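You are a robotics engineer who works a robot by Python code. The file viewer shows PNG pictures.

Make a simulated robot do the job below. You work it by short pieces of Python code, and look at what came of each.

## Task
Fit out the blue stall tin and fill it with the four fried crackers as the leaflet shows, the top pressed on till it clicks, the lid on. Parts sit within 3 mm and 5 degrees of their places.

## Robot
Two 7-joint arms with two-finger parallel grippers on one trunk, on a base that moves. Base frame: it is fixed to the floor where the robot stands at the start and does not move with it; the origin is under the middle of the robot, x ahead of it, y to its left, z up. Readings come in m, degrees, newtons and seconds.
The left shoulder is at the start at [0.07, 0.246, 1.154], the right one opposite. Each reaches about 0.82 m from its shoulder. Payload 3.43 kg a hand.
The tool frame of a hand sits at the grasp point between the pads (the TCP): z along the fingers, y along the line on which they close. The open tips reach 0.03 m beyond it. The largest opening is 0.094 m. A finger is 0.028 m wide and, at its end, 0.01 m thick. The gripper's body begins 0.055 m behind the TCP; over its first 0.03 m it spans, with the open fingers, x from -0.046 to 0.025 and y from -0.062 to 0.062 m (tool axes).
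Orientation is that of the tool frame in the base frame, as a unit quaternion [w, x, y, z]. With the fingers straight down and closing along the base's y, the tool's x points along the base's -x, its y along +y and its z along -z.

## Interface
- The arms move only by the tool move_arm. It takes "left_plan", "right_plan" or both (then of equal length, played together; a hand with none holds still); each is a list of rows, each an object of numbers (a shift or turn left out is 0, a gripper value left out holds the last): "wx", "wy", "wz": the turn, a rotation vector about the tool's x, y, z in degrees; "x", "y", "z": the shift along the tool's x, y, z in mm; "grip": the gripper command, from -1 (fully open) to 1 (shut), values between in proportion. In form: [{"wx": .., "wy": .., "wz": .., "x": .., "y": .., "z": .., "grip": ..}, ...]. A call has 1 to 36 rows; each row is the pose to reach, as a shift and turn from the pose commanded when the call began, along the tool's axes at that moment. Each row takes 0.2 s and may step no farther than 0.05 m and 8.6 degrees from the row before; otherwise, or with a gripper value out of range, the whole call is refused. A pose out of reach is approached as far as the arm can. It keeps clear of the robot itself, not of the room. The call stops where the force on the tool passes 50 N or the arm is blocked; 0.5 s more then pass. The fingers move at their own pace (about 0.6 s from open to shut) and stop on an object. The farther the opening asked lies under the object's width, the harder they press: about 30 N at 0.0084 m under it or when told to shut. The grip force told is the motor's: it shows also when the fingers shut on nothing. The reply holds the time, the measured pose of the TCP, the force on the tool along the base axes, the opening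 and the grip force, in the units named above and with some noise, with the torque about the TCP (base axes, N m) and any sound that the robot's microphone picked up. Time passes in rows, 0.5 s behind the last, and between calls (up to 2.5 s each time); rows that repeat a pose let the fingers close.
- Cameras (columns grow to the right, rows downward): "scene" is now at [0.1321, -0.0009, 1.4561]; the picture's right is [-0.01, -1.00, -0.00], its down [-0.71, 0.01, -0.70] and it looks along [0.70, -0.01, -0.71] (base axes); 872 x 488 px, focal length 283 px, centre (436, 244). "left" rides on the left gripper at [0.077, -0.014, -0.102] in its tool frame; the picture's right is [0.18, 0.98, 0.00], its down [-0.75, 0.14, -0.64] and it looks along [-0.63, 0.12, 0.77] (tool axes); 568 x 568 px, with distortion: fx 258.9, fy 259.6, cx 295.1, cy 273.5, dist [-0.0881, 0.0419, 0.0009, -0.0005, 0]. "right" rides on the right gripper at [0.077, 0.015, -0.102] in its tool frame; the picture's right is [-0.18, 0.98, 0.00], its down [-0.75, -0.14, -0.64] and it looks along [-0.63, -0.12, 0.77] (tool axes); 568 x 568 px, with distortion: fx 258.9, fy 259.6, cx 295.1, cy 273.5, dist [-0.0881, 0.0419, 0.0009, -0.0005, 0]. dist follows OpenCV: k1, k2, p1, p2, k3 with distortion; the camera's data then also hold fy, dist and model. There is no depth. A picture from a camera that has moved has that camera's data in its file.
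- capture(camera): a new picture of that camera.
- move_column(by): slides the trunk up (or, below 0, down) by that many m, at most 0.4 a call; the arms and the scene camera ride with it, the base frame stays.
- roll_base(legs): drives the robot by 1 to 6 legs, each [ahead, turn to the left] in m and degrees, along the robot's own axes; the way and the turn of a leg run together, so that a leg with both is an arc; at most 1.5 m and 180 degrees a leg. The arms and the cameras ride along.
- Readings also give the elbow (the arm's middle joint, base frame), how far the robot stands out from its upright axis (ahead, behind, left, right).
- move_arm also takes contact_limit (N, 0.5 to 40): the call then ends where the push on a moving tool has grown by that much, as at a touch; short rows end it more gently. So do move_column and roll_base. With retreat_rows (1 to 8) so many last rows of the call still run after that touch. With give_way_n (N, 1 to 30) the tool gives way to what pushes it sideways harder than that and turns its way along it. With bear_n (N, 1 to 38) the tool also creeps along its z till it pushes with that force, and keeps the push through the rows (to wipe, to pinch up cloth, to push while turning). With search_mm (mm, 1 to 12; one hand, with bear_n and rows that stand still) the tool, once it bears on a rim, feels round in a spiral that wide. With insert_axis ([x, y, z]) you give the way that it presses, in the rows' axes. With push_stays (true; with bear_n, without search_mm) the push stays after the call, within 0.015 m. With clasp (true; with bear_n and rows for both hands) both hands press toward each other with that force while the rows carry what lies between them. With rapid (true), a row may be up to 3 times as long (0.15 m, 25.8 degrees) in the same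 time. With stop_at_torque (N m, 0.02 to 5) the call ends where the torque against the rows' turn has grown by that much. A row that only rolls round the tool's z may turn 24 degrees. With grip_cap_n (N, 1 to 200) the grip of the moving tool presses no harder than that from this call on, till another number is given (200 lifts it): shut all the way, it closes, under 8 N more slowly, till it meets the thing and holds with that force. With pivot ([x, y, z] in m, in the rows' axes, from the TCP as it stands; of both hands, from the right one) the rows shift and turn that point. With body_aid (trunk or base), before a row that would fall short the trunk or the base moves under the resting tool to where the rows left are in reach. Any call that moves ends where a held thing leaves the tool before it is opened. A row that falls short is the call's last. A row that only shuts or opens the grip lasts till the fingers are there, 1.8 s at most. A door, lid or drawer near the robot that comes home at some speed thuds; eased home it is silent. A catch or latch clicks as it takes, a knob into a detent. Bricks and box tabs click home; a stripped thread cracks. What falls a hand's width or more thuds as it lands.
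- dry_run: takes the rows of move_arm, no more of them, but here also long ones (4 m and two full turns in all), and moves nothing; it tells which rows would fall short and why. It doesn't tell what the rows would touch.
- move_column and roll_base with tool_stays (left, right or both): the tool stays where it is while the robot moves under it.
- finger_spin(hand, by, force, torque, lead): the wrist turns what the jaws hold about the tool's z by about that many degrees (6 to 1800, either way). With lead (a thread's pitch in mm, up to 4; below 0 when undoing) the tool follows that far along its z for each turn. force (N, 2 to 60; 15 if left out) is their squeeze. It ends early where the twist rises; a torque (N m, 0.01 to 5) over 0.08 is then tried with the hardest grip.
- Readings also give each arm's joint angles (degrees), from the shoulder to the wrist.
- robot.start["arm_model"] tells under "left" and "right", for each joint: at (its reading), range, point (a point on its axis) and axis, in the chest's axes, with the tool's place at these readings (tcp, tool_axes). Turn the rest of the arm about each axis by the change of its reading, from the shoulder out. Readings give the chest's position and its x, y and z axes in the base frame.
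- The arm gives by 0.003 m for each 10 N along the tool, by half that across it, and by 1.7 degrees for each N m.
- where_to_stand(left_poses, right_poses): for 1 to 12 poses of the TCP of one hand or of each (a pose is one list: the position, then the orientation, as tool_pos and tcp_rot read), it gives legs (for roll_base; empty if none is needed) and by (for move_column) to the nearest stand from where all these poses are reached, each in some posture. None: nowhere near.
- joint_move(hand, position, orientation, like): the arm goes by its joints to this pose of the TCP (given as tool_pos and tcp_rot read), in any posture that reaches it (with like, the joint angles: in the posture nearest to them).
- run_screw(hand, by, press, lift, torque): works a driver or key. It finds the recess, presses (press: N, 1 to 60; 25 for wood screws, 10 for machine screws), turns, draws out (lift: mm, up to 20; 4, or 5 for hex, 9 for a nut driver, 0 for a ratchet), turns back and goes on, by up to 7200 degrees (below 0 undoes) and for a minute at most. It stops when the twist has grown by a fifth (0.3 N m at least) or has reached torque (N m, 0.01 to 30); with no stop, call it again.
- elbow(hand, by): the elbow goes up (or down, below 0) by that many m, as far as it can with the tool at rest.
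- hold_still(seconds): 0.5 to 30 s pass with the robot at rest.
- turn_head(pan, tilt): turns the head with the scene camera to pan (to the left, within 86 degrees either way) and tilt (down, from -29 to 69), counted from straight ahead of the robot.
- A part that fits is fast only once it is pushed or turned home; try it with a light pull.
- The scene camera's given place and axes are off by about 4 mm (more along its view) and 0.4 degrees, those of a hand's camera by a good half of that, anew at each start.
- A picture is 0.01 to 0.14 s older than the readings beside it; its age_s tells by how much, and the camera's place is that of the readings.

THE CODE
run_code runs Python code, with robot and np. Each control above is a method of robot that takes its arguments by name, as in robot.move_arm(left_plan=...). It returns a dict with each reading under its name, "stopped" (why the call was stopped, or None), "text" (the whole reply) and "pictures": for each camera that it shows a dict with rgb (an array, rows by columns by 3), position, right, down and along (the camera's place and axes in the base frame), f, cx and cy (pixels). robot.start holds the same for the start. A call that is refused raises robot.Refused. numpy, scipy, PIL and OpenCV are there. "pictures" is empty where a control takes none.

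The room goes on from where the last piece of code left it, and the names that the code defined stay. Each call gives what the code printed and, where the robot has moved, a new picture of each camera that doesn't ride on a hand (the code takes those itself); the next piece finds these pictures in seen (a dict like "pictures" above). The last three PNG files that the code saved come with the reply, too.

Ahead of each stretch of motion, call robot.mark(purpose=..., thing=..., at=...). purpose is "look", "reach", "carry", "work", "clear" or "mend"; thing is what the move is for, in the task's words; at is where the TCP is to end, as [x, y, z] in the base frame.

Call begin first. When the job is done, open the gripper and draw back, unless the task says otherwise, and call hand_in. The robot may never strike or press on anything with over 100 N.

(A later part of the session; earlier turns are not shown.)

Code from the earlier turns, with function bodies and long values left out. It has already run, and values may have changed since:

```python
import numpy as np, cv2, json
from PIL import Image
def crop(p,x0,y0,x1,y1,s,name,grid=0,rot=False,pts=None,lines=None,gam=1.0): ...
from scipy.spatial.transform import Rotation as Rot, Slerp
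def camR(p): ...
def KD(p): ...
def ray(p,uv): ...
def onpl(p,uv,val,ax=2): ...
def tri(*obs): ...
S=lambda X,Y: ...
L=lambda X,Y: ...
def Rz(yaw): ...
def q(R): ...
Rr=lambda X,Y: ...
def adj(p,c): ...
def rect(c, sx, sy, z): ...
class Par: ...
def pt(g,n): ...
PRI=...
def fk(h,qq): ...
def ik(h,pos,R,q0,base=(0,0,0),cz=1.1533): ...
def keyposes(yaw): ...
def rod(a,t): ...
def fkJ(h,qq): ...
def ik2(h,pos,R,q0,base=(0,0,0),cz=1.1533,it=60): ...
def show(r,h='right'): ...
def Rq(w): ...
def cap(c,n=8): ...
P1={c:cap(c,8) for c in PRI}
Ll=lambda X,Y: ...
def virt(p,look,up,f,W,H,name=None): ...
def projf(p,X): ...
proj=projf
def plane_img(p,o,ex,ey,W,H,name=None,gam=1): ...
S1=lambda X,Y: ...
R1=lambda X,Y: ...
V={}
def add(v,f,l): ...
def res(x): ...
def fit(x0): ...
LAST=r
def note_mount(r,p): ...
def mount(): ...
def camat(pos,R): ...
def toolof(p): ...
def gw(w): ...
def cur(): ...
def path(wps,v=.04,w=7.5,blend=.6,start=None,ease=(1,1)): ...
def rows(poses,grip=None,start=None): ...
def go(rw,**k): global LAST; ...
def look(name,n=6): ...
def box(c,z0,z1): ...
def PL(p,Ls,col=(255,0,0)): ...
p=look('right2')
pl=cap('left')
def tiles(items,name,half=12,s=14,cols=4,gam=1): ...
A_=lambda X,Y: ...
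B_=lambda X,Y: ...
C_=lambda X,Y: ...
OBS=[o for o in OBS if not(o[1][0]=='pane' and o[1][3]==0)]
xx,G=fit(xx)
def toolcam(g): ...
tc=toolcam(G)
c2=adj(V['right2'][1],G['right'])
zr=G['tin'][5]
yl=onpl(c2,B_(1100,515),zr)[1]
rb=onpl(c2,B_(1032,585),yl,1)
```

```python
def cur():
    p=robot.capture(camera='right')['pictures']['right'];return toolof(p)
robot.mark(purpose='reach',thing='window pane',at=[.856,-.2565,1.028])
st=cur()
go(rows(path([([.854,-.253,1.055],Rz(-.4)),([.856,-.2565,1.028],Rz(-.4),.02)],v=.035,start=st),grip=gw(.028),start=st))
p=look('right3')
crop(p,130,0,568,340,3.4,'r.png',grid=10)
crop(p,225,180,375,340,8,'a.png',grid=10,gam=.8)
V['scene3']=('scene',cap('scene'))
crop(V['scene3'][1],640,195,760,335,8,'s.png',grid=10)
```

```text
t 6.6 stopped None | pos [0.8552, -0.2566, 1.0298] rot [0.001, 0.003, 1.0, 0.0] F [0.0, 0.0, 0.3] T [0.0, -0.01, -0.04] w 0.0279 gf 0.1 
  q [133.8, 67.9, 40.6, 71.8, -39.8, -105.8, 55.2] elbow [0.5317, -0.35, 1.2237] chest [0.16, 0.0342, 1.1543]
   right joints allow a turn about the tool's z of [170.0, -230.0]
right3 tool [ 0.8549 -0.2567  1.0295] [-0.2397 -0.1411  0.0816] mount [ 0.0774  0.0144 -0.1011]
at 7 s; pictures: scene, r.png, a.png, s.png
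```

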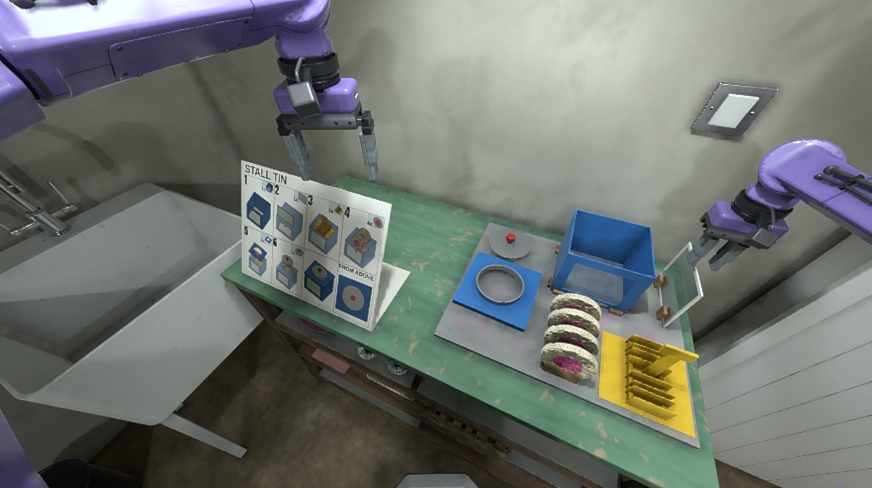

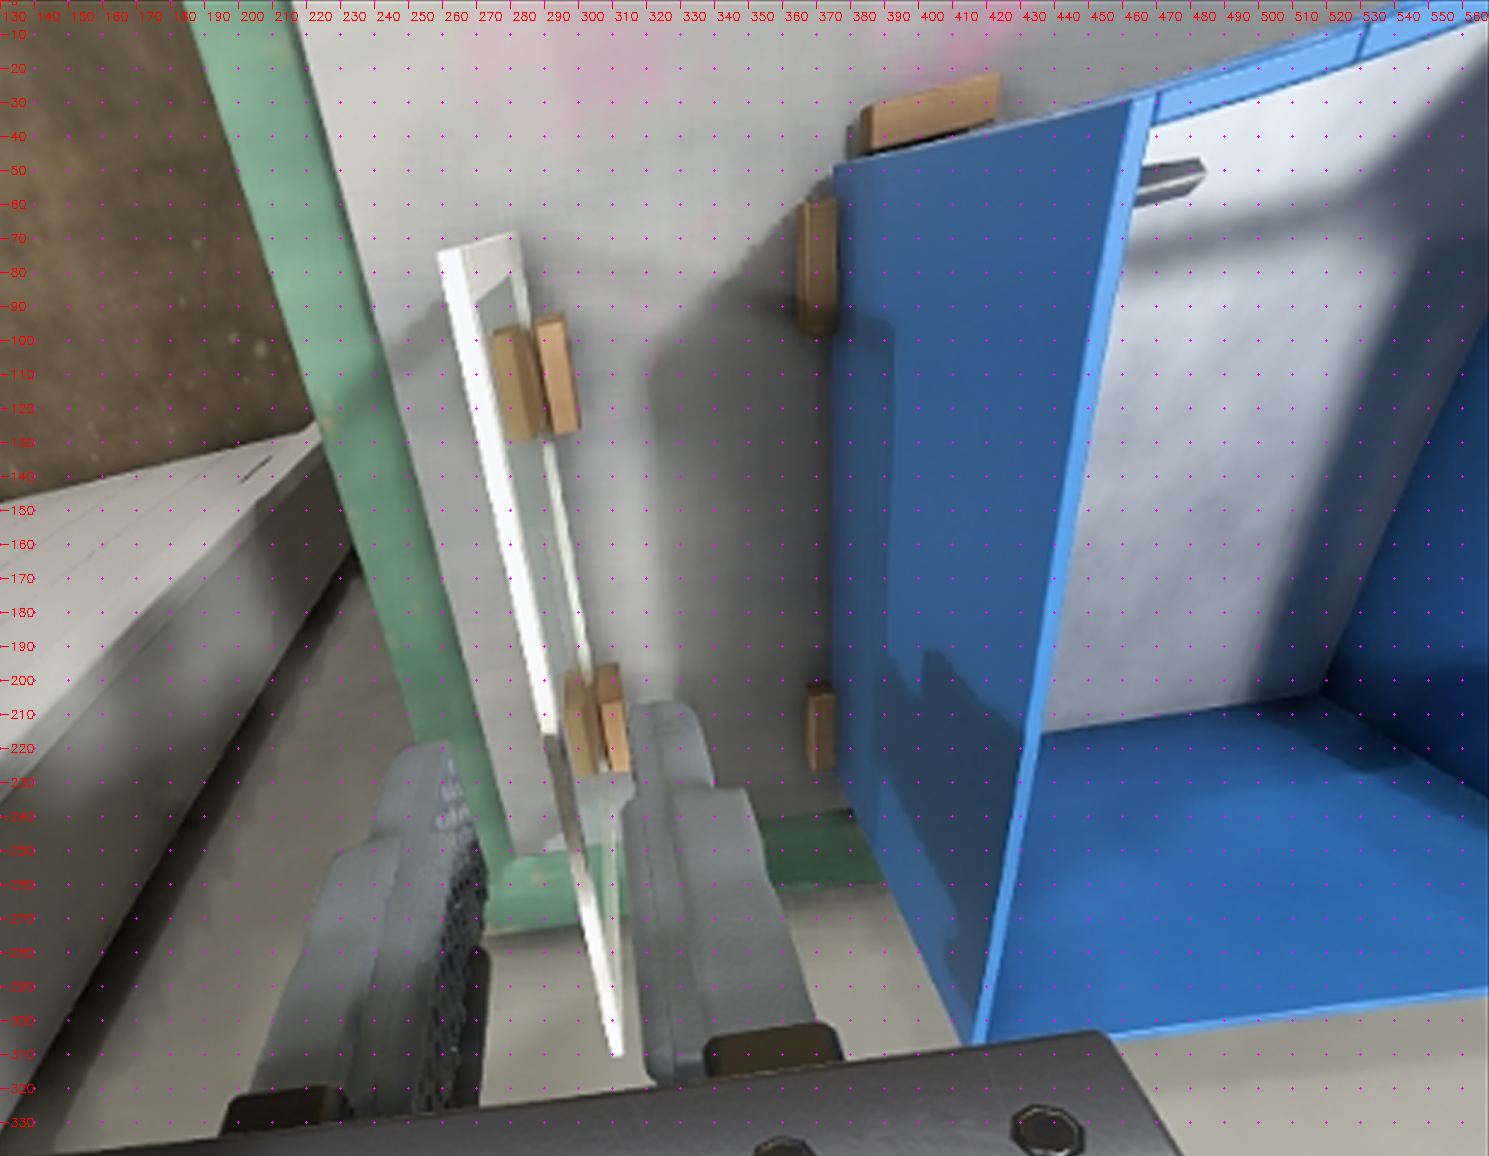

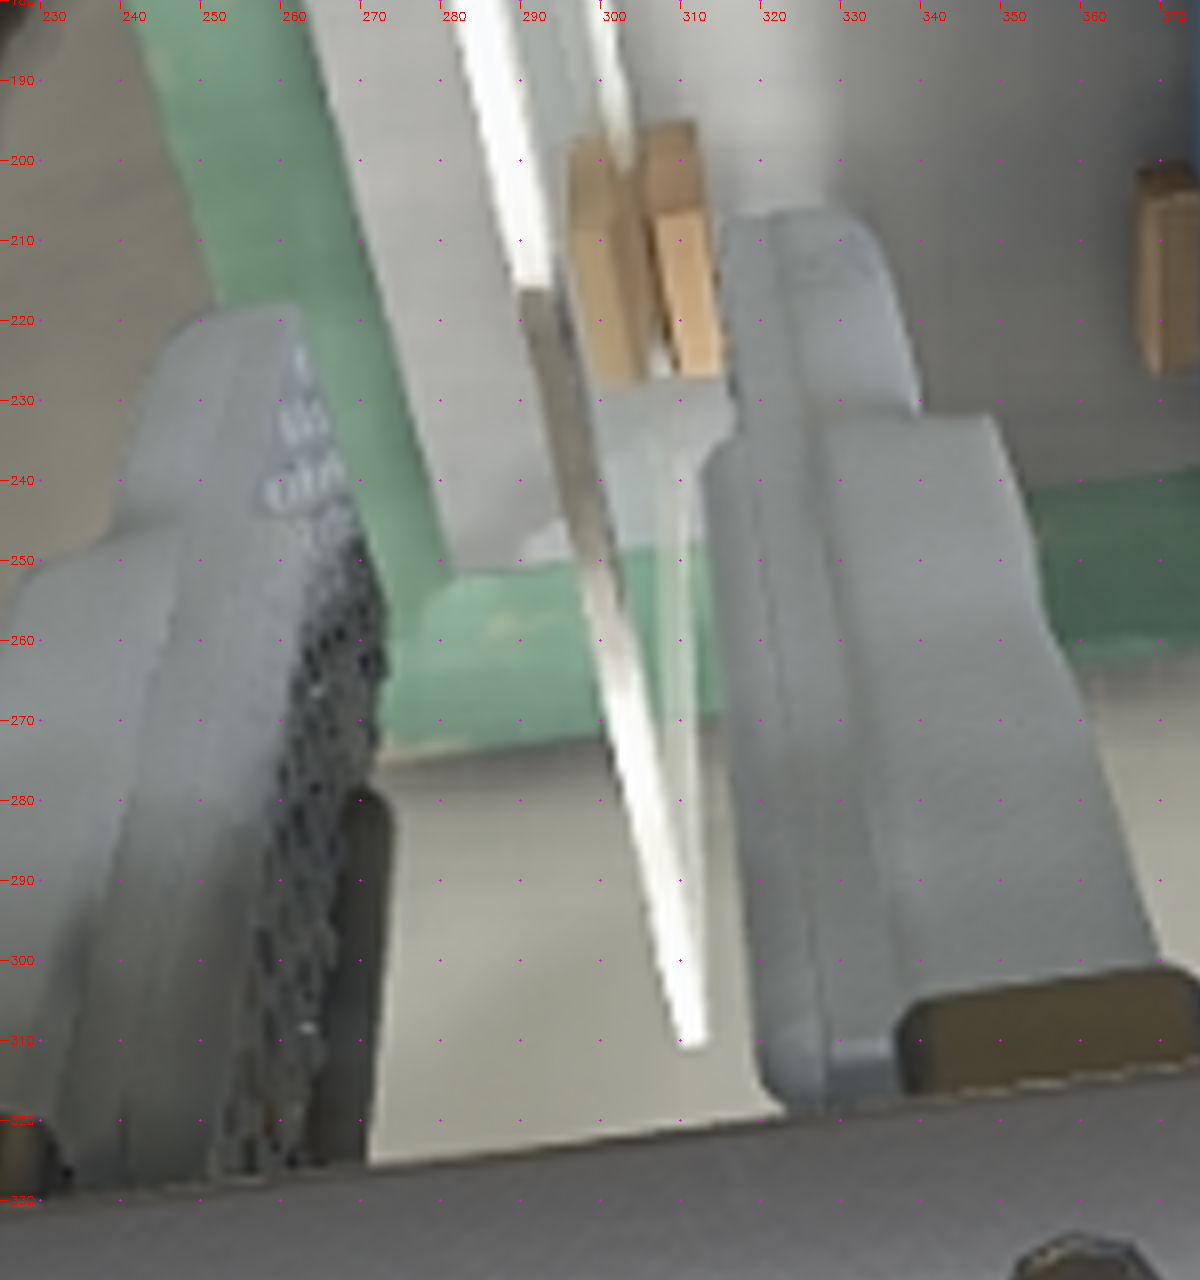

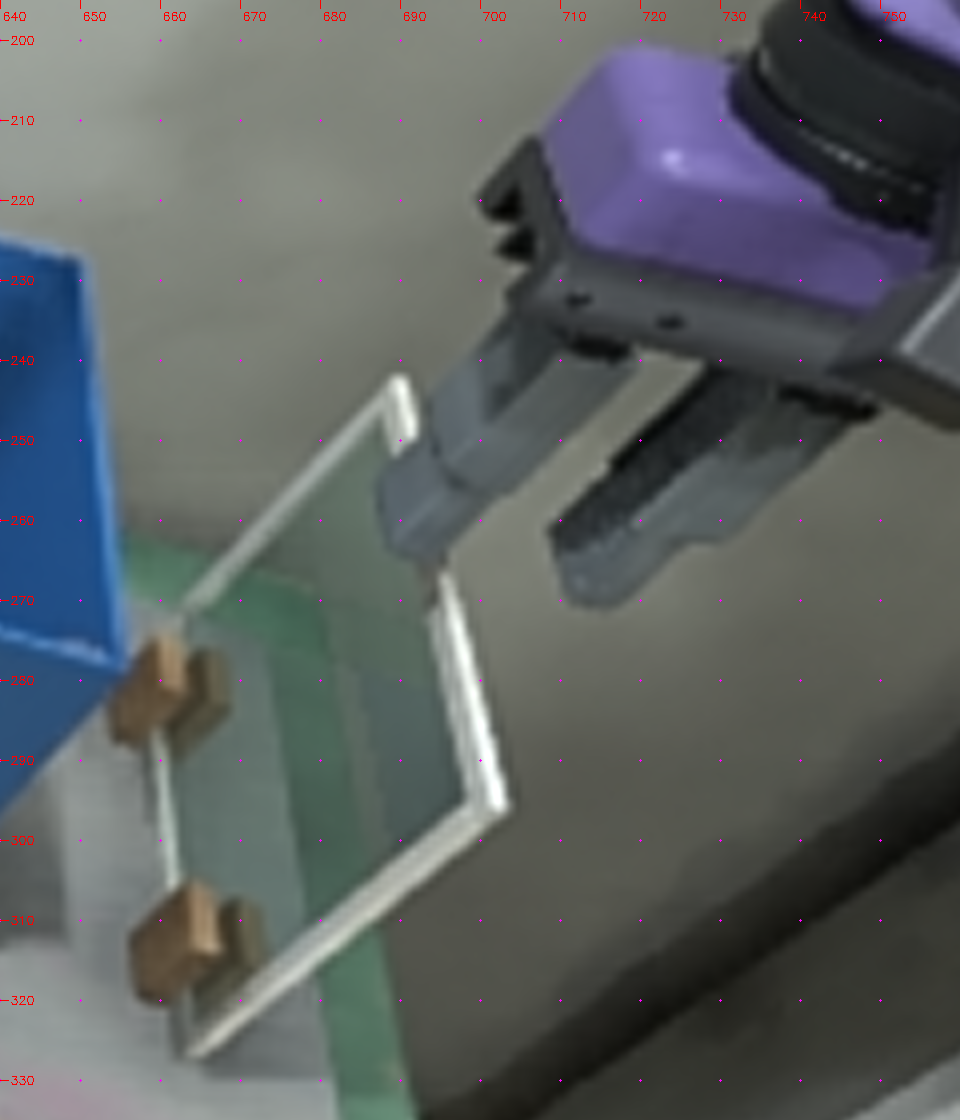

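```python
r3=lambda X,Y:(130+X/3.4,Y/3.4);a3=lambda X,Y:(225+X/8,180+Y/8)
add('right3',r3,[(('tin',-1,-1,1),(1132,101)),(('tin',-1,-1,0),(835,169)),(('pane',-1,0,1),(449,251))])
add('right3',a3,[(('pane',1,0,1),(695,1049)),(('tray',1,-1),(447,573))])
add('scene3',lambda X,Y:(640+X/8,195+Y/8),[(('tin',1,-1,1),(86,256)),(('tin',-1,-1,1),(130,667)),(('pane',1,0,1),(398,375)),(('pane',-1,0,1),(504,808))])
HOB=[('fn',-1,.0937,C_(397,162)),('fn',1,.0937,C_(973,62)),('ff',-1,.0937,C_(452,290)),('ff',1,.0937,C_(972,212)),('fn',-1,.0279,a3(297,301)),('fn',1,.0279,a3(717,218)),('st',1,.0279,a3(994,414)),('st',1,.0937,C_(1135,137)),
('so',-1,0,C_(133,632)),('so',1,0,C_(1183,521)),('si',-1,0,C_(338,615)),('si',1,0,C_(920,553))]
par=Par(dict(G,fn=[.014,0,.03],st=[.014,.015,.01],so=[.02,.045,-.06],si=[.02,.025,-.06]))
def hp(g,n,s_,w):
    a=g['fn' if n=='ff' else n];return np.array([a[0]*(-1 if n=='ff' else 1),s_*(w/2+a[1]),a[2]])
EXTRA=[]
def res(x):
    g=par.un(x);cs={v:adj(p,g[c]) for v,(c,p) in V.items() if any(o[0]==v for o in OBS)};tc=toolcam(g)
    r=[(proj(cs[c],pt(g,n))[0]-uv)/.3 for c,n,uv in OBS]
    h=[(proj(tc,hp(g,n,s_,w))[0]-uv)/(1.5 if n=='ff' else .5) for n,s_,w,uv in HOB]
    return np.concatenate(r+h+[g[c]/PRI[c] for c in PRI]+[g['pane'][4:5],(g['fn'][2:]-.029)/.001]+[f(g) for f in EXTRA])
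xx,G=fit(par.vec())
tc=toolcam(G);print([np.round(proj(tc,hp(G,n,s_,w))[0]-uv,1) for n,s_,w,uv in HOB])
def CAM(v): return adj(V[v][1],G[V[v][0]])
print('pane bottom',onpl(CAM('right3'),r3(517,231),G['zt'][0]),'top faces',onpl(CAM('right3'),r3(437,253),G['pane'][5]),onpl(CAM('right3'),r3(461,248),G['pane'][5]))
for xy in [(1152,128),(1141,165),(1199,157),(1205,172),(1203,190),(1134,208)]: print(xy,onpl(CAM('right3'),r3(*xy),G['tin'][5]),onpl(CAM('right3'),r3(*xy),G['tin'][5]-.005))
```

```text
scene [ 0.0006  0.0007  0.0012 -0.0068 -0.0017  0.0054] +- [1.1 1.3 1.2 1.3 1.4 0.9]
left [ 0.0014  0.0026  0.0018 -0.0028  0.0036  0.0026] +- [1.2 1.5 1.5 2.1 1.9 1.6]
right [ 0.0005 -0.0006 -0.0039  0.0024  0.0006  0.0017] +- [0.3 0.7 1.5 1.  1.1 0.8]
zt [0.8569] +- [1.8]
tray [ 0.7571 -0.0374 -0.0108  0.2085  0.2534] +- [0.8 0.5 0.9 0.3 0.4]
top [ 0.7277  0.1175 -0.0498  0.0879  0.0884  0.8714] +- [1.  0.4 2.  0.2 0.2 1.8]
rack [ 0.635  -0.205  -0.0174  0.0753  0.0789  0.986   0.0237] +- [0.9 0.5 1.8 0.2 0.2 1.7 0.2]
tin [ 0.8626 -0.0893 -0.0151  0.0843  0.0844  0.9957] +- [0.8 0.4 1.3 0.3 0.2 1.6]
pane [ 0.8557 -0.2563 -0.0077  0.0805  0.      0.9885] +- [   0.9    0.4    1.9    0.3 1000.     1.6]
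knob [0.8929 0.1314 0.8913] +- [1.9 0.6 2.4]
fn [0.0149 0.0019 0.0291] +- [0.5 0.5 0.9]
st [ 0.0171  0.0149 -0.0041] +- [1.  0.4 1.8]
so [ 0.0267  0.0396 -0.0682] +- [1.2 0.8 1.5]
si [ 0.0267  0.0217 -0.0682] +- [1.3 0.5 1.5]
rms 0.36514743059357024 [(('right0', ('tray', -1, -1)), array([0.1, 1. ])), (('right0', ('top', -1, 1)), array([0.8, 1. ])), (('scene0', ('knob',)), array([-0.1,  0.8])), (('scene0', ('tin', -1, -1, 0)), array([-0.6,  1.2])), (('scene1', ('top', -1, -1)), array([ 0.7, -0. ])), (('scene1', ('pane', -1, 0, 1)), array([-0.2, -0.8])), (('right1', ('top', 1, 1)), array([-1.2, -0. ])), (('left1', ('tray', 1, 1)), array([-0.7,  0.5])), (('right2', ('tin', -1, -1, 1)), array([ 1.2, -0.2])), (('right2', ('tin', -1, 1, 1)), array([ 1.3, -0. ])), (('right2', ('pane', 1, 0, 1)), array([0.7, 0.3])), (('right3', ('tin', -1, -1, 0)), array([-0.8, -0.3])), (('right3', ('pane', 1, 0, 1)), array([ 0. , -0.8])), (('right3', ('tray', 1, -1)), array([ 1.2, -0.1]))]
[array([ 0.4, -0.2]), array([-0.6, -0. ]), array([1.9, 1.2]), array([-0.4,  1. ]), array([-1.2, -0. ]), array([1.5, 0.7]), array([-0., -0.]), array([0., 0.]), array([0. , 0.5]), array([-0. , -0.4]), array([-0., -0.]), array([0., 0.])]
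pane bottom [ 0.7748 -0.2509  0.8569] top faces [ 0.7751 -0.257   0.9885] [ 0.7752 -0.2538  0.9885]
(1152, 128) [ 0.7798 -0.1695  0.9957] [ 0.78   -0.1669  0.9907]
(1141, 165) [ 0.7829 -0.1698  0.9957] [ 0.7832 -0.1673  0.9907]
(1199, 157) [ 0.7836 -0.1633  0.9957] [ 0.7839 -0.1605  0.9907]
(1205, 172) [ 0.7852 -0.1621  0.9957] [ 0.7856 -0.1593  0.9907]
(1203, 190) [ 0.7868 -0.1618  0.9957] [ 0.7873 -0.159   0.9907]
(1134, 208) [ 0.7869 -0.1696  0.9957] [ 0.7873 -0.1671  0.9907]
at 7 s; pictures: none, as the robot has not moved
```

```python
p=cap('right');print(p['position']-V['right3'][1]['position'],cv2.phaseCorrelate(p['rgb'][:200,200:500,1],V['right3'][1]['rgb'][:200,200:500,1]))
tg=[.8557,-.2545,1.0040]
robot.mark(purpose='reach',thing='window pane',at=tg)
st=cur();ps_=path([(tg,Rz(-.45))],v=.012,start=st)
rw=rows(ps_,start=st);rw.append(dict(rw[-1],grip=1.0))
go(rw)
p=look('right4')
crop(p,130,0,568,340,3.4,'r.png',grid=10)
```

```text
[0. 0. 0.] ((-0.006547066001786561, 0.0029435317977402065), 1.0003278127182411)
t 8.2 stopped None | pos [0.8568, -0.2539, 1.0061] rot [-0.001, 0.003, 1.0, -0.002] F [0.3, 0.1, 0.2] T [0.03, -0.13, -0.04] w 0.0021 gf 30.5 
  q [130.7, 67.3, 39.8, 71.6, -41.1, -101.4, 53.2] elbow [0.5374, -0.3474, 1.2265] chest [0.1597, 0.0345, 1.1543]
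   right joints allow a turn about the tool's z of [170.0, -230.0]
right4 tool [ 0.8569 -0.2537  1.0051] [-0.2974  0.2588 -0.2061] mount [ 0.0766  0.015  -0.1004]
at 8 s; pictures: scene, r.png
```

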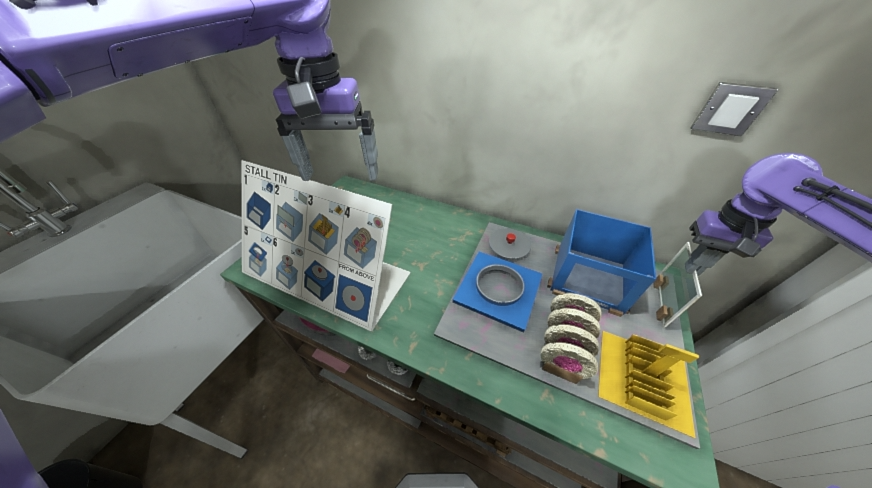

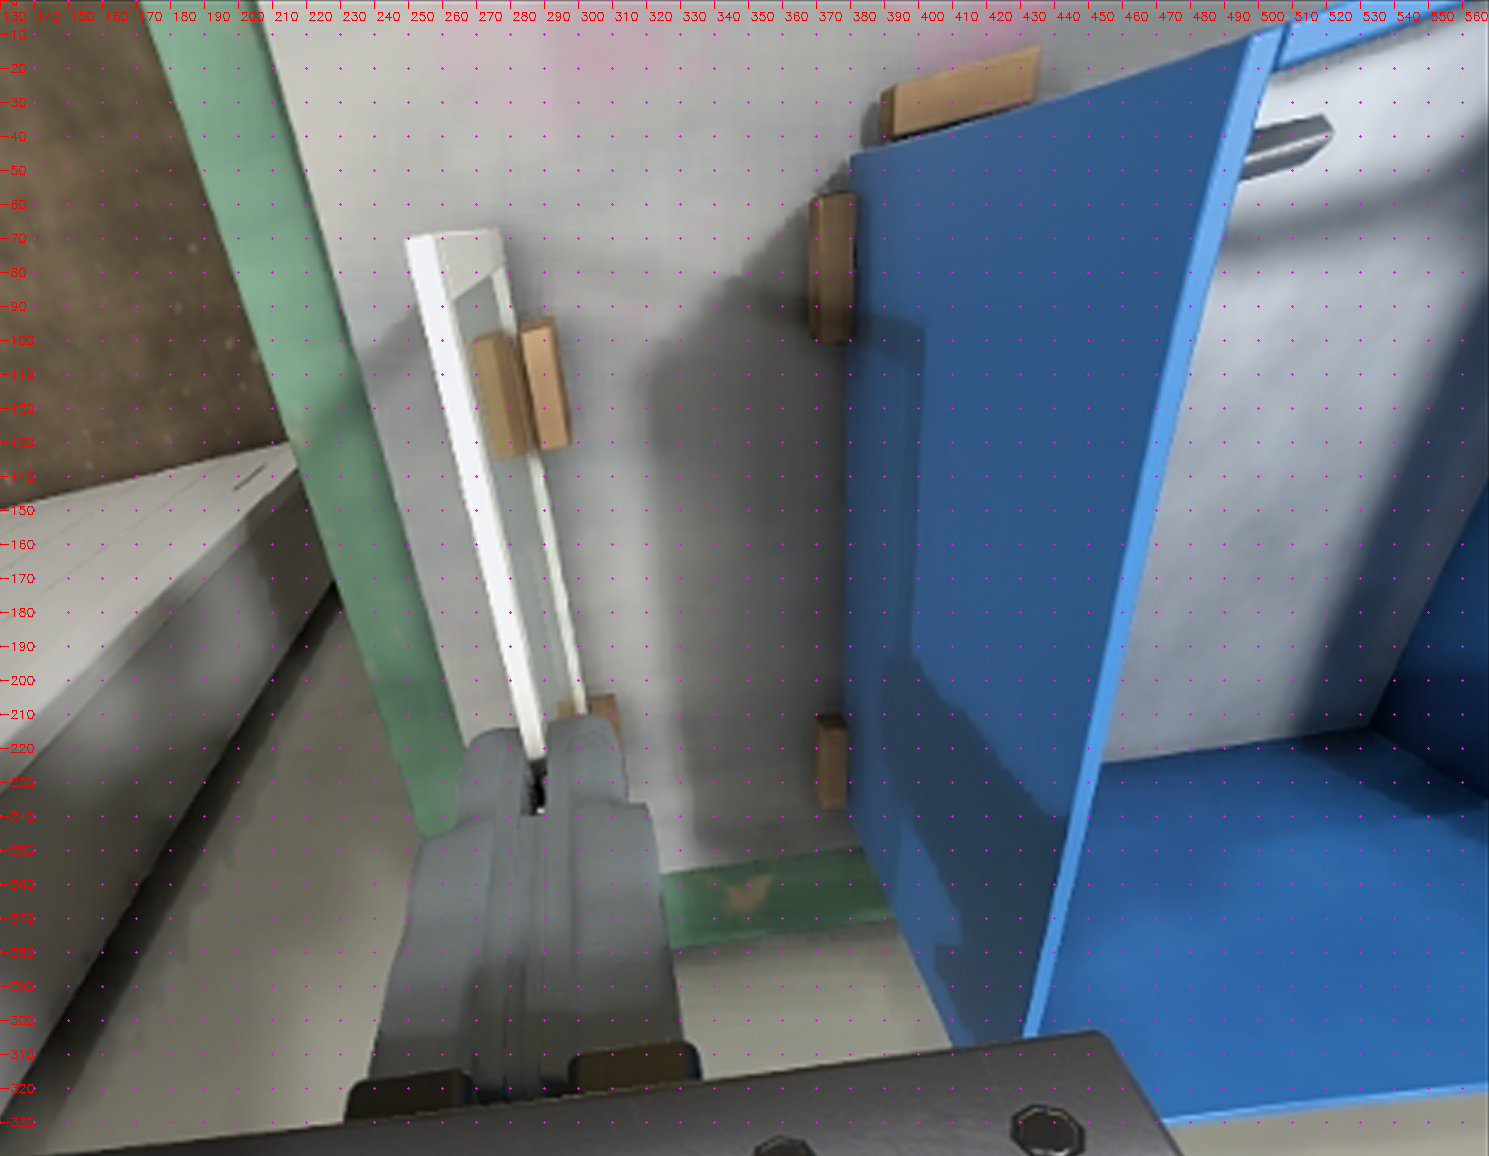

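```python
r3=lambda X,Y:(130+X/3.4,Y/3.4)
add('right4',r3,[(('tin',-1,-1,1),(1251,33)),(('tin',-1,-1,0),(852,157))])
st=cur();GRASP=st
def tinpt(a,b,z,g=None):
    c=(g or G)['tin'];return rect([c[0],c[1],c[2],1,1],a,b,z)
Rt=Rot.from_euler('z',90+np.degrees(G['tin'][2]),degrees=True)*Rot.from_euler('y',.26,degrees=True)*Rz(0)
tg=tinpt(-.079,-.0018,1.154)
ps_=path([(st[0]+[0,0,.045],st[1],.02),([.85,-.247,1.15],Rz(12)),([.795,-.115,1.176],Rz(78)),(tg,Rt,.018)],start=st)
for p_,R_ in ps_: print(p_,[ (p_+R_.apply([s_*.081,0,.148])).round(3) for s_ in(1,-1)])
ok=all((c[2]>1.002 or c[1]<-.19) for p_,R_ in ps_ for c in [p_+R_.apply([s_*.081,0,.148]) for s_ in(1,-1)])
if ok:
    robot.mark(purpose='carry',thing='window pane',at=list(tg))
    go(rows(ps_,start=st))
    p=look('right5')
    crop(p,30,0,430,340,3.6,'r.png',grid=10)
    crop(p,235,45,335,225,8,'a.png',grid=10)
    V['scene5']=('scene',cap('scene'))
    crop(V['scene5'][1],540,150,720,325,7,'s.png',grid=10)
```

```text
[ 0.8569 -0.2537  1.0115] [array([ 0.775, -0.254,  0.864]), array([ 0.937, -0.255,  0.863])]
[ 0.8569 -0.2537  1.0279] [array([ 0.775, -0.254,  0.88 ]), array([ 0.937, -0.255,  0.88 ])]
[ 0.8565 -0.2532  1.0503] [array([ 0.775, -0.253,  0.903]), array([ 0.937, -0.254,  0.902])]
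[ 0.8546 -0.2515  1.0829] [array([ 0.773, -0.257,  0.935]), array([ 0.935, -0.247,  0.935])]
[ 0.8519 -0.2487  1.1202] [array([ 0.772, -0.261,  0.972]), array([ 0.932, -0.237,  0.972])]
[ 0.8481 -0.2419  1.1461] [array([ 0.769, -0.261,  0.998]), array([ 0.927, -0.223,  0.998])]
[ 0.8425 -0.229   1.1535] [array([ 0.767, -0.258,  1.006]), array([ 0.918, -0.2  ,  1.006])]
[ 0.8365 -0.2145  1.1564] [array([ 0.765, -0.253,  1.008]), array([ 0.908, -0.176,  1.008])]
[ 0.8304 -0.2     1.1593] [array([ 0.764, -0.247,  1.011]), array([ 0.896, -0.153,  1.011])]
[ 0.8244 -0.1855  1.1621] [array([ 0.765, -0.241,  1.014]), array([ 0.884, -0.131,  1.014])]
[ 0.8184 -0.1711  1.165 ] [array([ 0.766, -0.233,  1.017]), array([ 0.87 , -0.109,  1.017])]
[ 0.8123 -0.1566  1.1678] [array([ 0.768, -0.225,  1.02 ]), array([ 0.856, -0.089,  1.02 ])]
[ 0.8063 -0.1421  1.1707] [array([ 0.771, -0.215,  1.023]), array([ 0.841, -0.069,  1.023])]
[ 0.8003 -0.1277  1.1733] [array([ 0.775, -0.205,  1.025]), array([ 0.826, -0.051,  1.025])]
[ 0.7944 -0.1138  1.1722] [array([ 0.778, -0.193,  1.024]), array([ 0.81 , -0.034,  1.024])]
[ 0.7888 -0.1012  1.1639] [array([ 0.78 , -0.182,  1.016]), array([ 0.797, -0.021,  1.016])]
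[ 0.7847 -0.0922  1.156 ] [array([ 0.782, -0.174,  1.008]), array([ 0.787, -0.012,  1.008])]
[ 0.7836 -0.0899  1.154 ] [array([ 0.782, -0.172,  1.006]), array([ 0.785, -0.01 ,  1.006])]
t 12.2 stopped None | pos [0.7842, -0.0887, 1.1521] rot [-0.002, -0.701, 0.713, -0.003] F [-0.4, 0.3, -1.0] T [-0.03, 0.02, 0.05] w 0.0021 gf 30.1 
  q [134.1, 57.9, 61.1, 85.4, -24.0, -127.0, 4.5] elbow [0.5441, -0.3119, 1.2672] chest [0.1599, 0.0343, 1.1543]
   right joints allow a turn about the tool's z of [240.0, -210.0]
right5 tool [ 0.7844 -0.0888  1.1521] [89.0515  0.3483 -0.0639] mount [ 0.0772  0.0146 -0.1011]
at 12 s; pictures: scene, r.png, a.png, s.png
```

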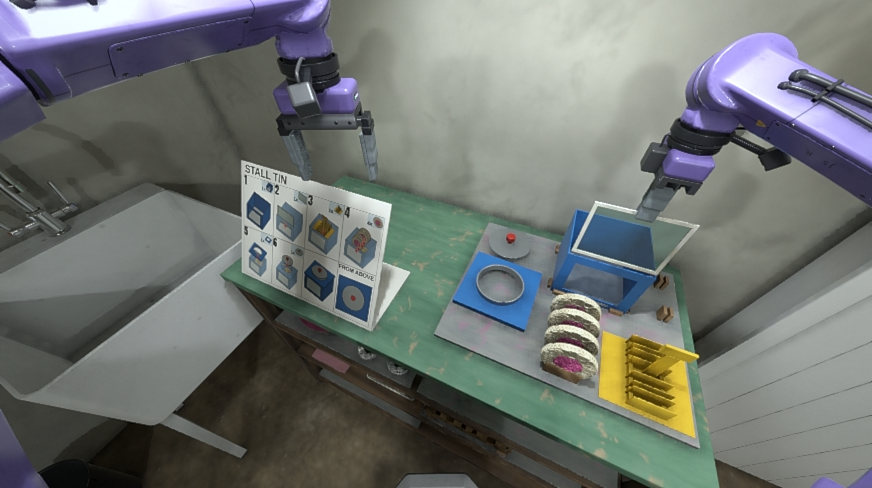

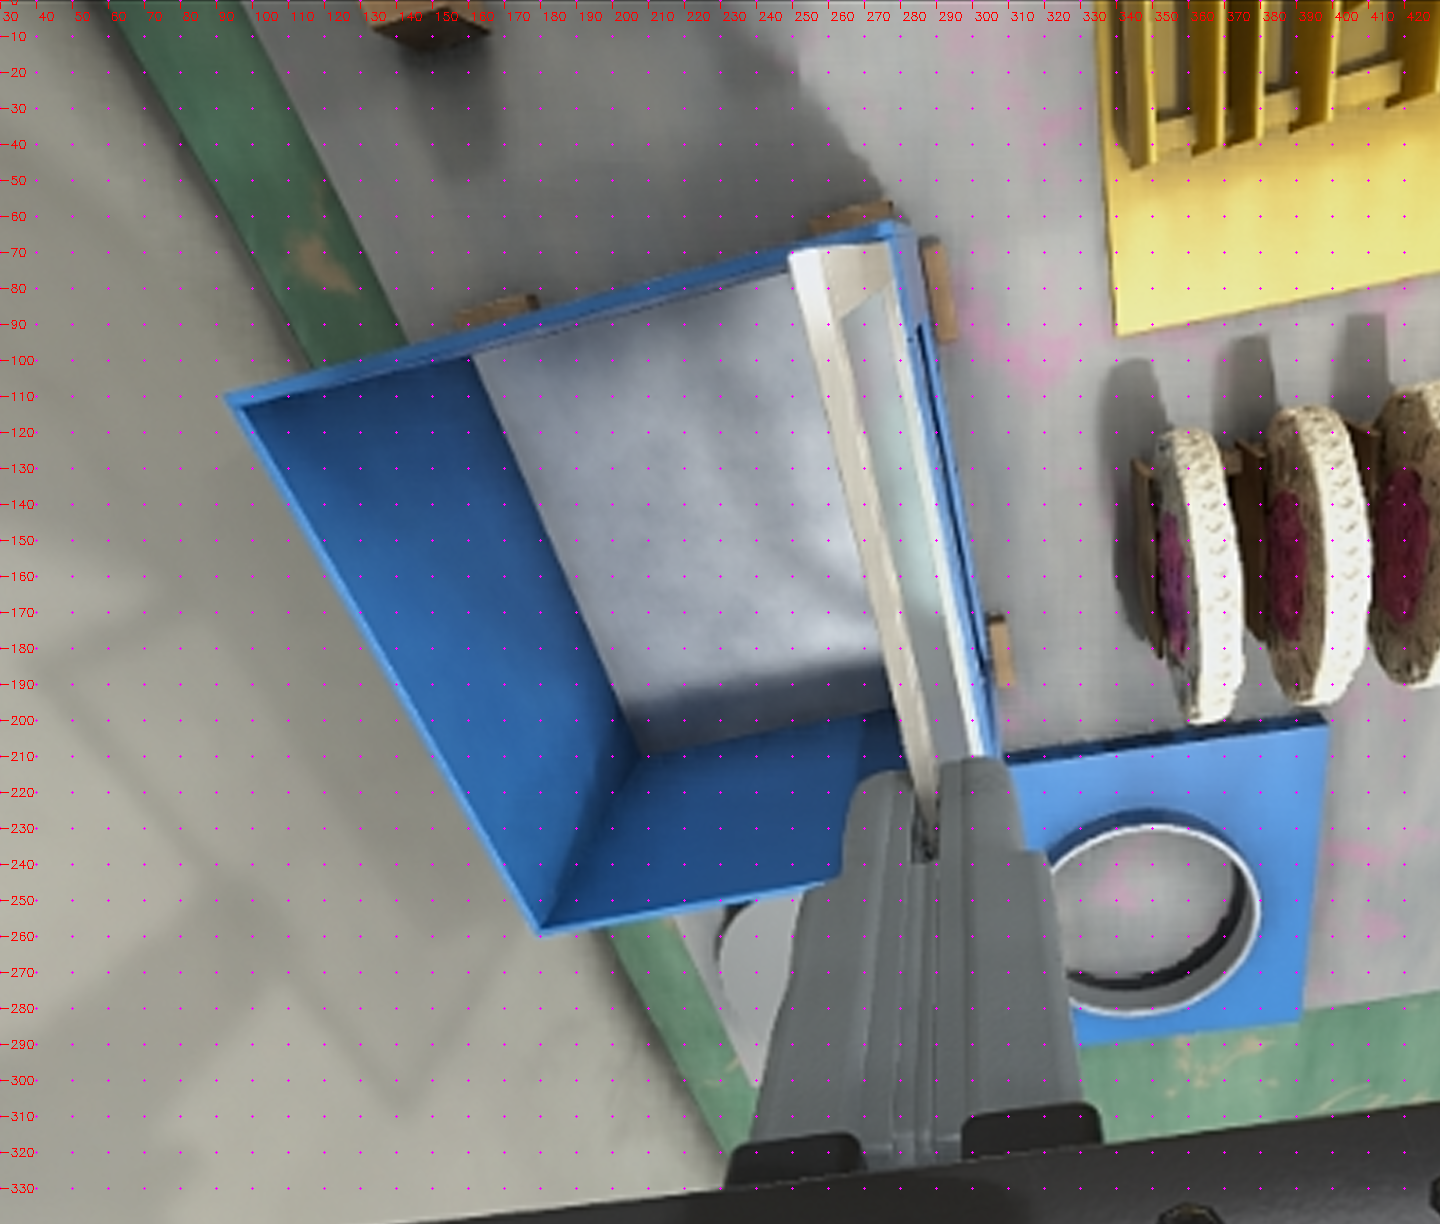

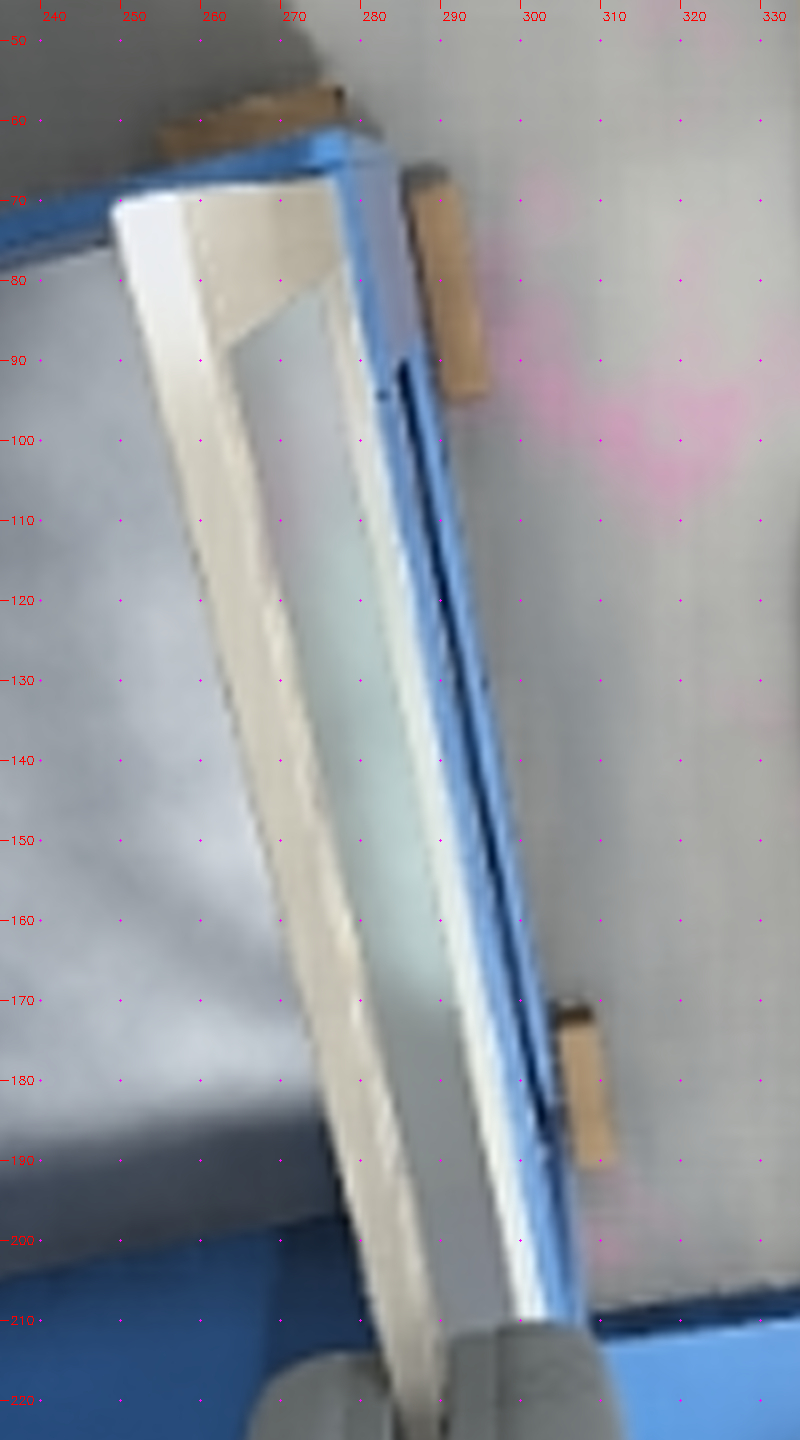

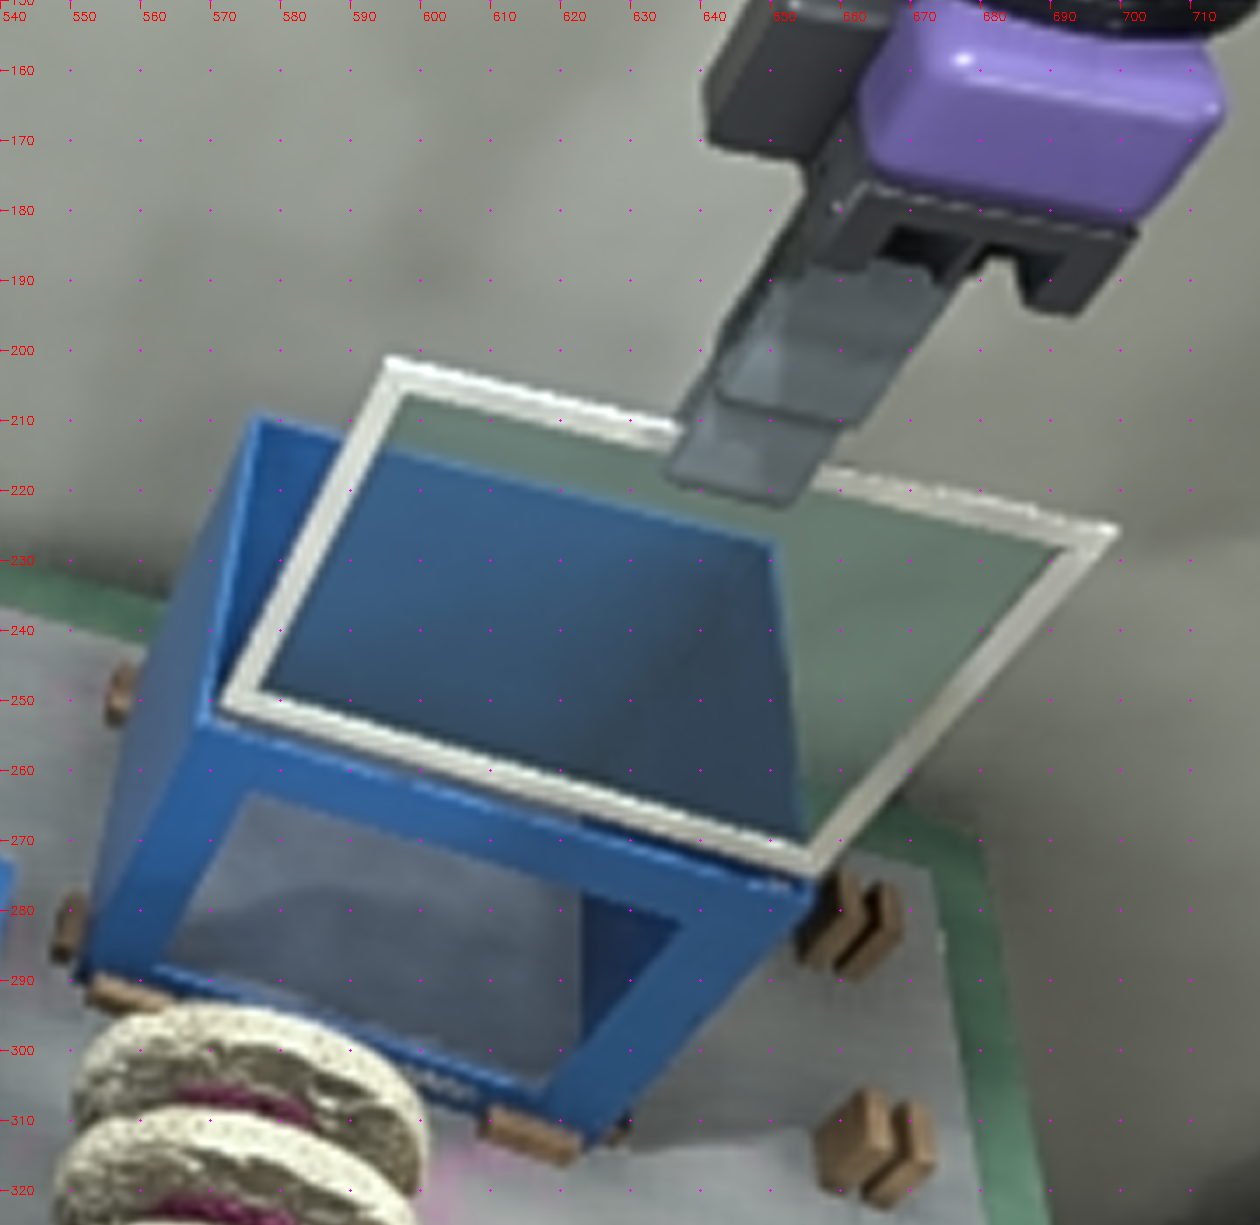

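```python
r5=lambda X,Y:(30+X/3.6,Y/3.6);a5=lambda X,Y:(235+X/8,45+Y/8)
add('right5',r5,[(('tin',1,-1,1),(222,393)),(('tin',1,1,1),(540,938)),(('rack',1,1),(1117,336)),(('top',-1,-1),(1329,726)),(('top',-1,1),(1302,1023))])
add('right5',a5,[(('tin',-1,-1,1),(345,125))])
xx,G=fit(xx)
def intin(X):
    c=G['tin'];d=np.array(X)-[c[0],c[1],c[5]];return np.round(Rot.from_euler('z',-c[2]).apply(d)*1000,1)
c5=CAM('right5');zr=G['tin'][5];zb=1.1521-(1.0051-G['zt'][0]);zp=1.1521-(1.0051-G['pane'][5])
print('rim corner',intin(onpl(c5,a5(345,125),zr)))
for n,xy,z in [('bot near',(331,178),zb),('bot far',(547,1318),zb),('top front',(183,193),zp),('top back',(109,205),zp)]: print(n,intin(onpl(c5,a5(*xy),z)))
s5=lambda X,Y:(540+X/7,150+Y/7)
for xy in [(218,707),(819,876),(384,358),(1121,531)]: print(intin(onpl(CAM('scene5'),s5(*xy),.7828+(.0012 if xy[0]<500 else -.0012),0)))
from scipy.ndimage import map_coordinates
def samp(p,X):
    uv=proj(p,X)-.5;return np.stack([map_coordinates(p['rgb'][...,k],[uv[:,1],uv[:,0]],order=1) for k in range(3)],-1)
for b0,b1 in[(-.075,-.062),(-.02,.02),(.045,.06)]:
    print(b0,[(round(a*1000,1),tuple(samp(c5,[tinpt(a,b,zr) for b in np.linspace(b0,b1,30)]).mean(0).astype(int).tolist())) for a in np.arange(-.087,-.078,.0005)])
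tiles([(c5,(278,67)),(c5,(302,205)),(CAM('scene5'),(571,251)),(CAM('scene5'),(656,277))],'a.png',half=12,s=24,cols=2)
```

```text
scene [ 0.0008  0.0008  0.0036 -0.0073 -0.0021  0.0048] +- [1.1 1.3 0.9 1.3 1.4 0.9]
left [ 0.0017  0.0026  0.0054 -0.0031  0.0033  0.0019] +- [1.2 1.5 1.1 2.2 2.1 1.5]
right [ 0.001  -0.0002  0.0002  0.0032 -0.0014  0.0014] +- [0.2 0.7 0.9 0.9 0.7 0.7]
zt [0.8528] +- [1.2]
tray [ 0.7601 -0.0375 -0.0108  0.209   0.2542] +- [0.4 0.3 0.9 0.3 0.3]
top [ 0.7306  0.1182 -0.0492  0.088   0.0886  0.8677] +- [0.4 0.3 1.8 0.2 0.2 1.2]
rack [ 0.6382 -0.2057 -0.0178  0.0757  0.0792  0.9821  0.0239] +- [0.3 0.3 1.8 0.2 0.2 1.2 0.2]
tin [ 0.8655 -0.089  -0.0151  0.0844  0.0847  0.9928] +- [0.4 0.2 1.3 0.3 0.2 1.2]
pane [ 0.8587 -0.2566 -0.0091  0.0806  0.      0.9854] +- [   0.5    0.2    2.     0.4 1000.     1.3]
knob [0.8966 0.1321 0.8873] +- [1.8 0.5 2.1]
fn [0.0139 0.0008 0.0286] +- [0.3 0.2 1. ]
st [ 0.0142  0.0147 -0.0008] +- [0.6 0.4 1.5]
so [ 0.0245  0.0391 -0.0655] +- [0.7 0.5 1.1]
si [ 0.0244  0.0215 -0.0655] +- [0.7 0.3 1.1]
rms 0.4629729545871514 [(('right0', ('top', -1, 1)), array([2. , 0.8])), (('scene0', ('knob',)), array([-0.1,  0.9])), (('scene0', ('tin', -1, -1, 0)), array([-0.7,  1.4])), (('scene1', ('top', -1, -1)), array([ 0.7, -0.1])), (('scene1', ('pane', -1, 0, 1)), array([-0.2, -0.8])), (('right1', ('T', -1)), array([-0.7, -0.7])), (('right1', ('top', 1, 1)), array([-0.9, -0. ])), (('left1', ('tray', 1, 1)), array([-0.8,  0.3])), (('right2', ('tin', -1, -1, 1)), array([ 1.4, -0.2])), (('right2', ('tin', -1, 1, 1)), array([ 2.8, -0.3])), (('right2', ('pane', 1, 0, 1)), array([0.8, 0.5])), (('right3', ('tin', -1, -1, 1)), array([ 0.8, -0.3])), (('right3', ('tray', 1, -1)), array([ 1.2, -0.1])), (('right4', ('tin', -1, -1, 1)), array([-0.3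,  1.6])), (('right4', ('tin', -1, -1, 0)), array([-0.8,  0.8])), (('right5', ('tin', 1, -1, 1)), array([ 0.7, -0.1])), (('right5', ('tin', 1, 1, 1)), array([-0.8, -0.2]))]
rim corner [-84.4 -85.1   0. ]
bot near [-82.4 -81.1   7. ]
bot far [-82.5  43.6   7. ]
top front [-83.2 -79.8 139.6]
top back [-79.6 -80.1 139.6]
[-82.8  81.    6.3]
[-82.7 -82.2   8.6]
[-82.8  82.6 140.7]
[-82.7 -81.  140.9]
-0.075 [(np.float64(-87.0), (119, 134, 164)), (np.float64(-86.5), (112, 127, 157)), (np.float64(-86.0), (104, 118, 147)), (np.float64(-85.5), (104, 120, 149)), (np.float64(-85.0), (113, 132, 165)), (np.float64(-84.5), (112, 138, 176)), (np.float64(-84.0), (106, 138, 181)), (np.float64(-83.5), (103, 138, 182)), (np.float64(-83.0), (110, 143, 183)), (np.float64(-82.5), (139, 164, 193)), (np.float64(-82.0), (175, 192, 206)), (np.float64(-81.5), (191, 199, 202)), (np.float64(-81.0), (192, 194, 189)), (np.float64(-80.5), (194, 193, 184)), (np.float64(-80.0), (197, 195, 186)), (np.float64(-79.5), (196, 194, 187)), (np.float64(-79.0), (189, 188, 183)), (np.float64(-78.5), (183, 184, 180))]
-0.02 [(np.float64(-87.0), (96, 129, 173)), (np.float64(-86.5), (57, 89, 131)), (np.float64(-86.0), (34, 65, 105)), (np.float64(-85.5), (54, 85, 124)), (np.float64(-85.0), (93, 126, 167)), (np.float64(-84.5), (116, 152, 196)), (np.float64(-84.0), (124, 162, 208)), (np.float64(-83.5), (128, 167, 212)), (np.float64(-83.0), (136, 172, 213)), (np.float64(-82.5), (155, 186, 219)), (np.float64(-82.0), (181, 206, 230)), (np.float64(-81.5), (204, 222, 236)), (np.float64(-81.0), (216, 229, 235)), (np.float64(-80.5), (223, 232, 233)), (np.float64(-80.0), (226, 234, 231)), (np.float64(-79.5), (225, 232, 228)), (np.float64(-79.0), (214, 222, 217)), (np.float64(-78.5), (194, 204, 200))]
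0.045 [(np.float64(-87.0), (113, 127, 142)), (np.float64(-86.5), (114, 128, 143)), (np.float64(-86.0), (111, 125, 140)), (np.float64(-85.5), (108, 123, 137)), (np.float64(-85.0), (109, 123, 138)), (np.float64(-84.5), (110, 124, 138)), (np.float64(-84.0), (110, 125, 138)), (np.float64(-83.5), (111, 125, 137)), (np.float64(-83.0), (112, 124, 135)), (np.float64(-82.5), (113, 124, 132)), (np.float64(-82.0), (116, 126, 132)), (np.float64(-81.5), (120, 129, 133)), (np.float64(-81.0), (121, 129, 132)), (np.float64(-80.5), (120, 127, 129)), (np.float64(-80.0), (119, 126, 127)), (np.float64(-79.5), (119, 125, 125)), (np.float64(-79.0), (116, 122, 122)), (np.float64(-78.5), (111, 117, 117))]
at 12 s; pictures: a.png
```

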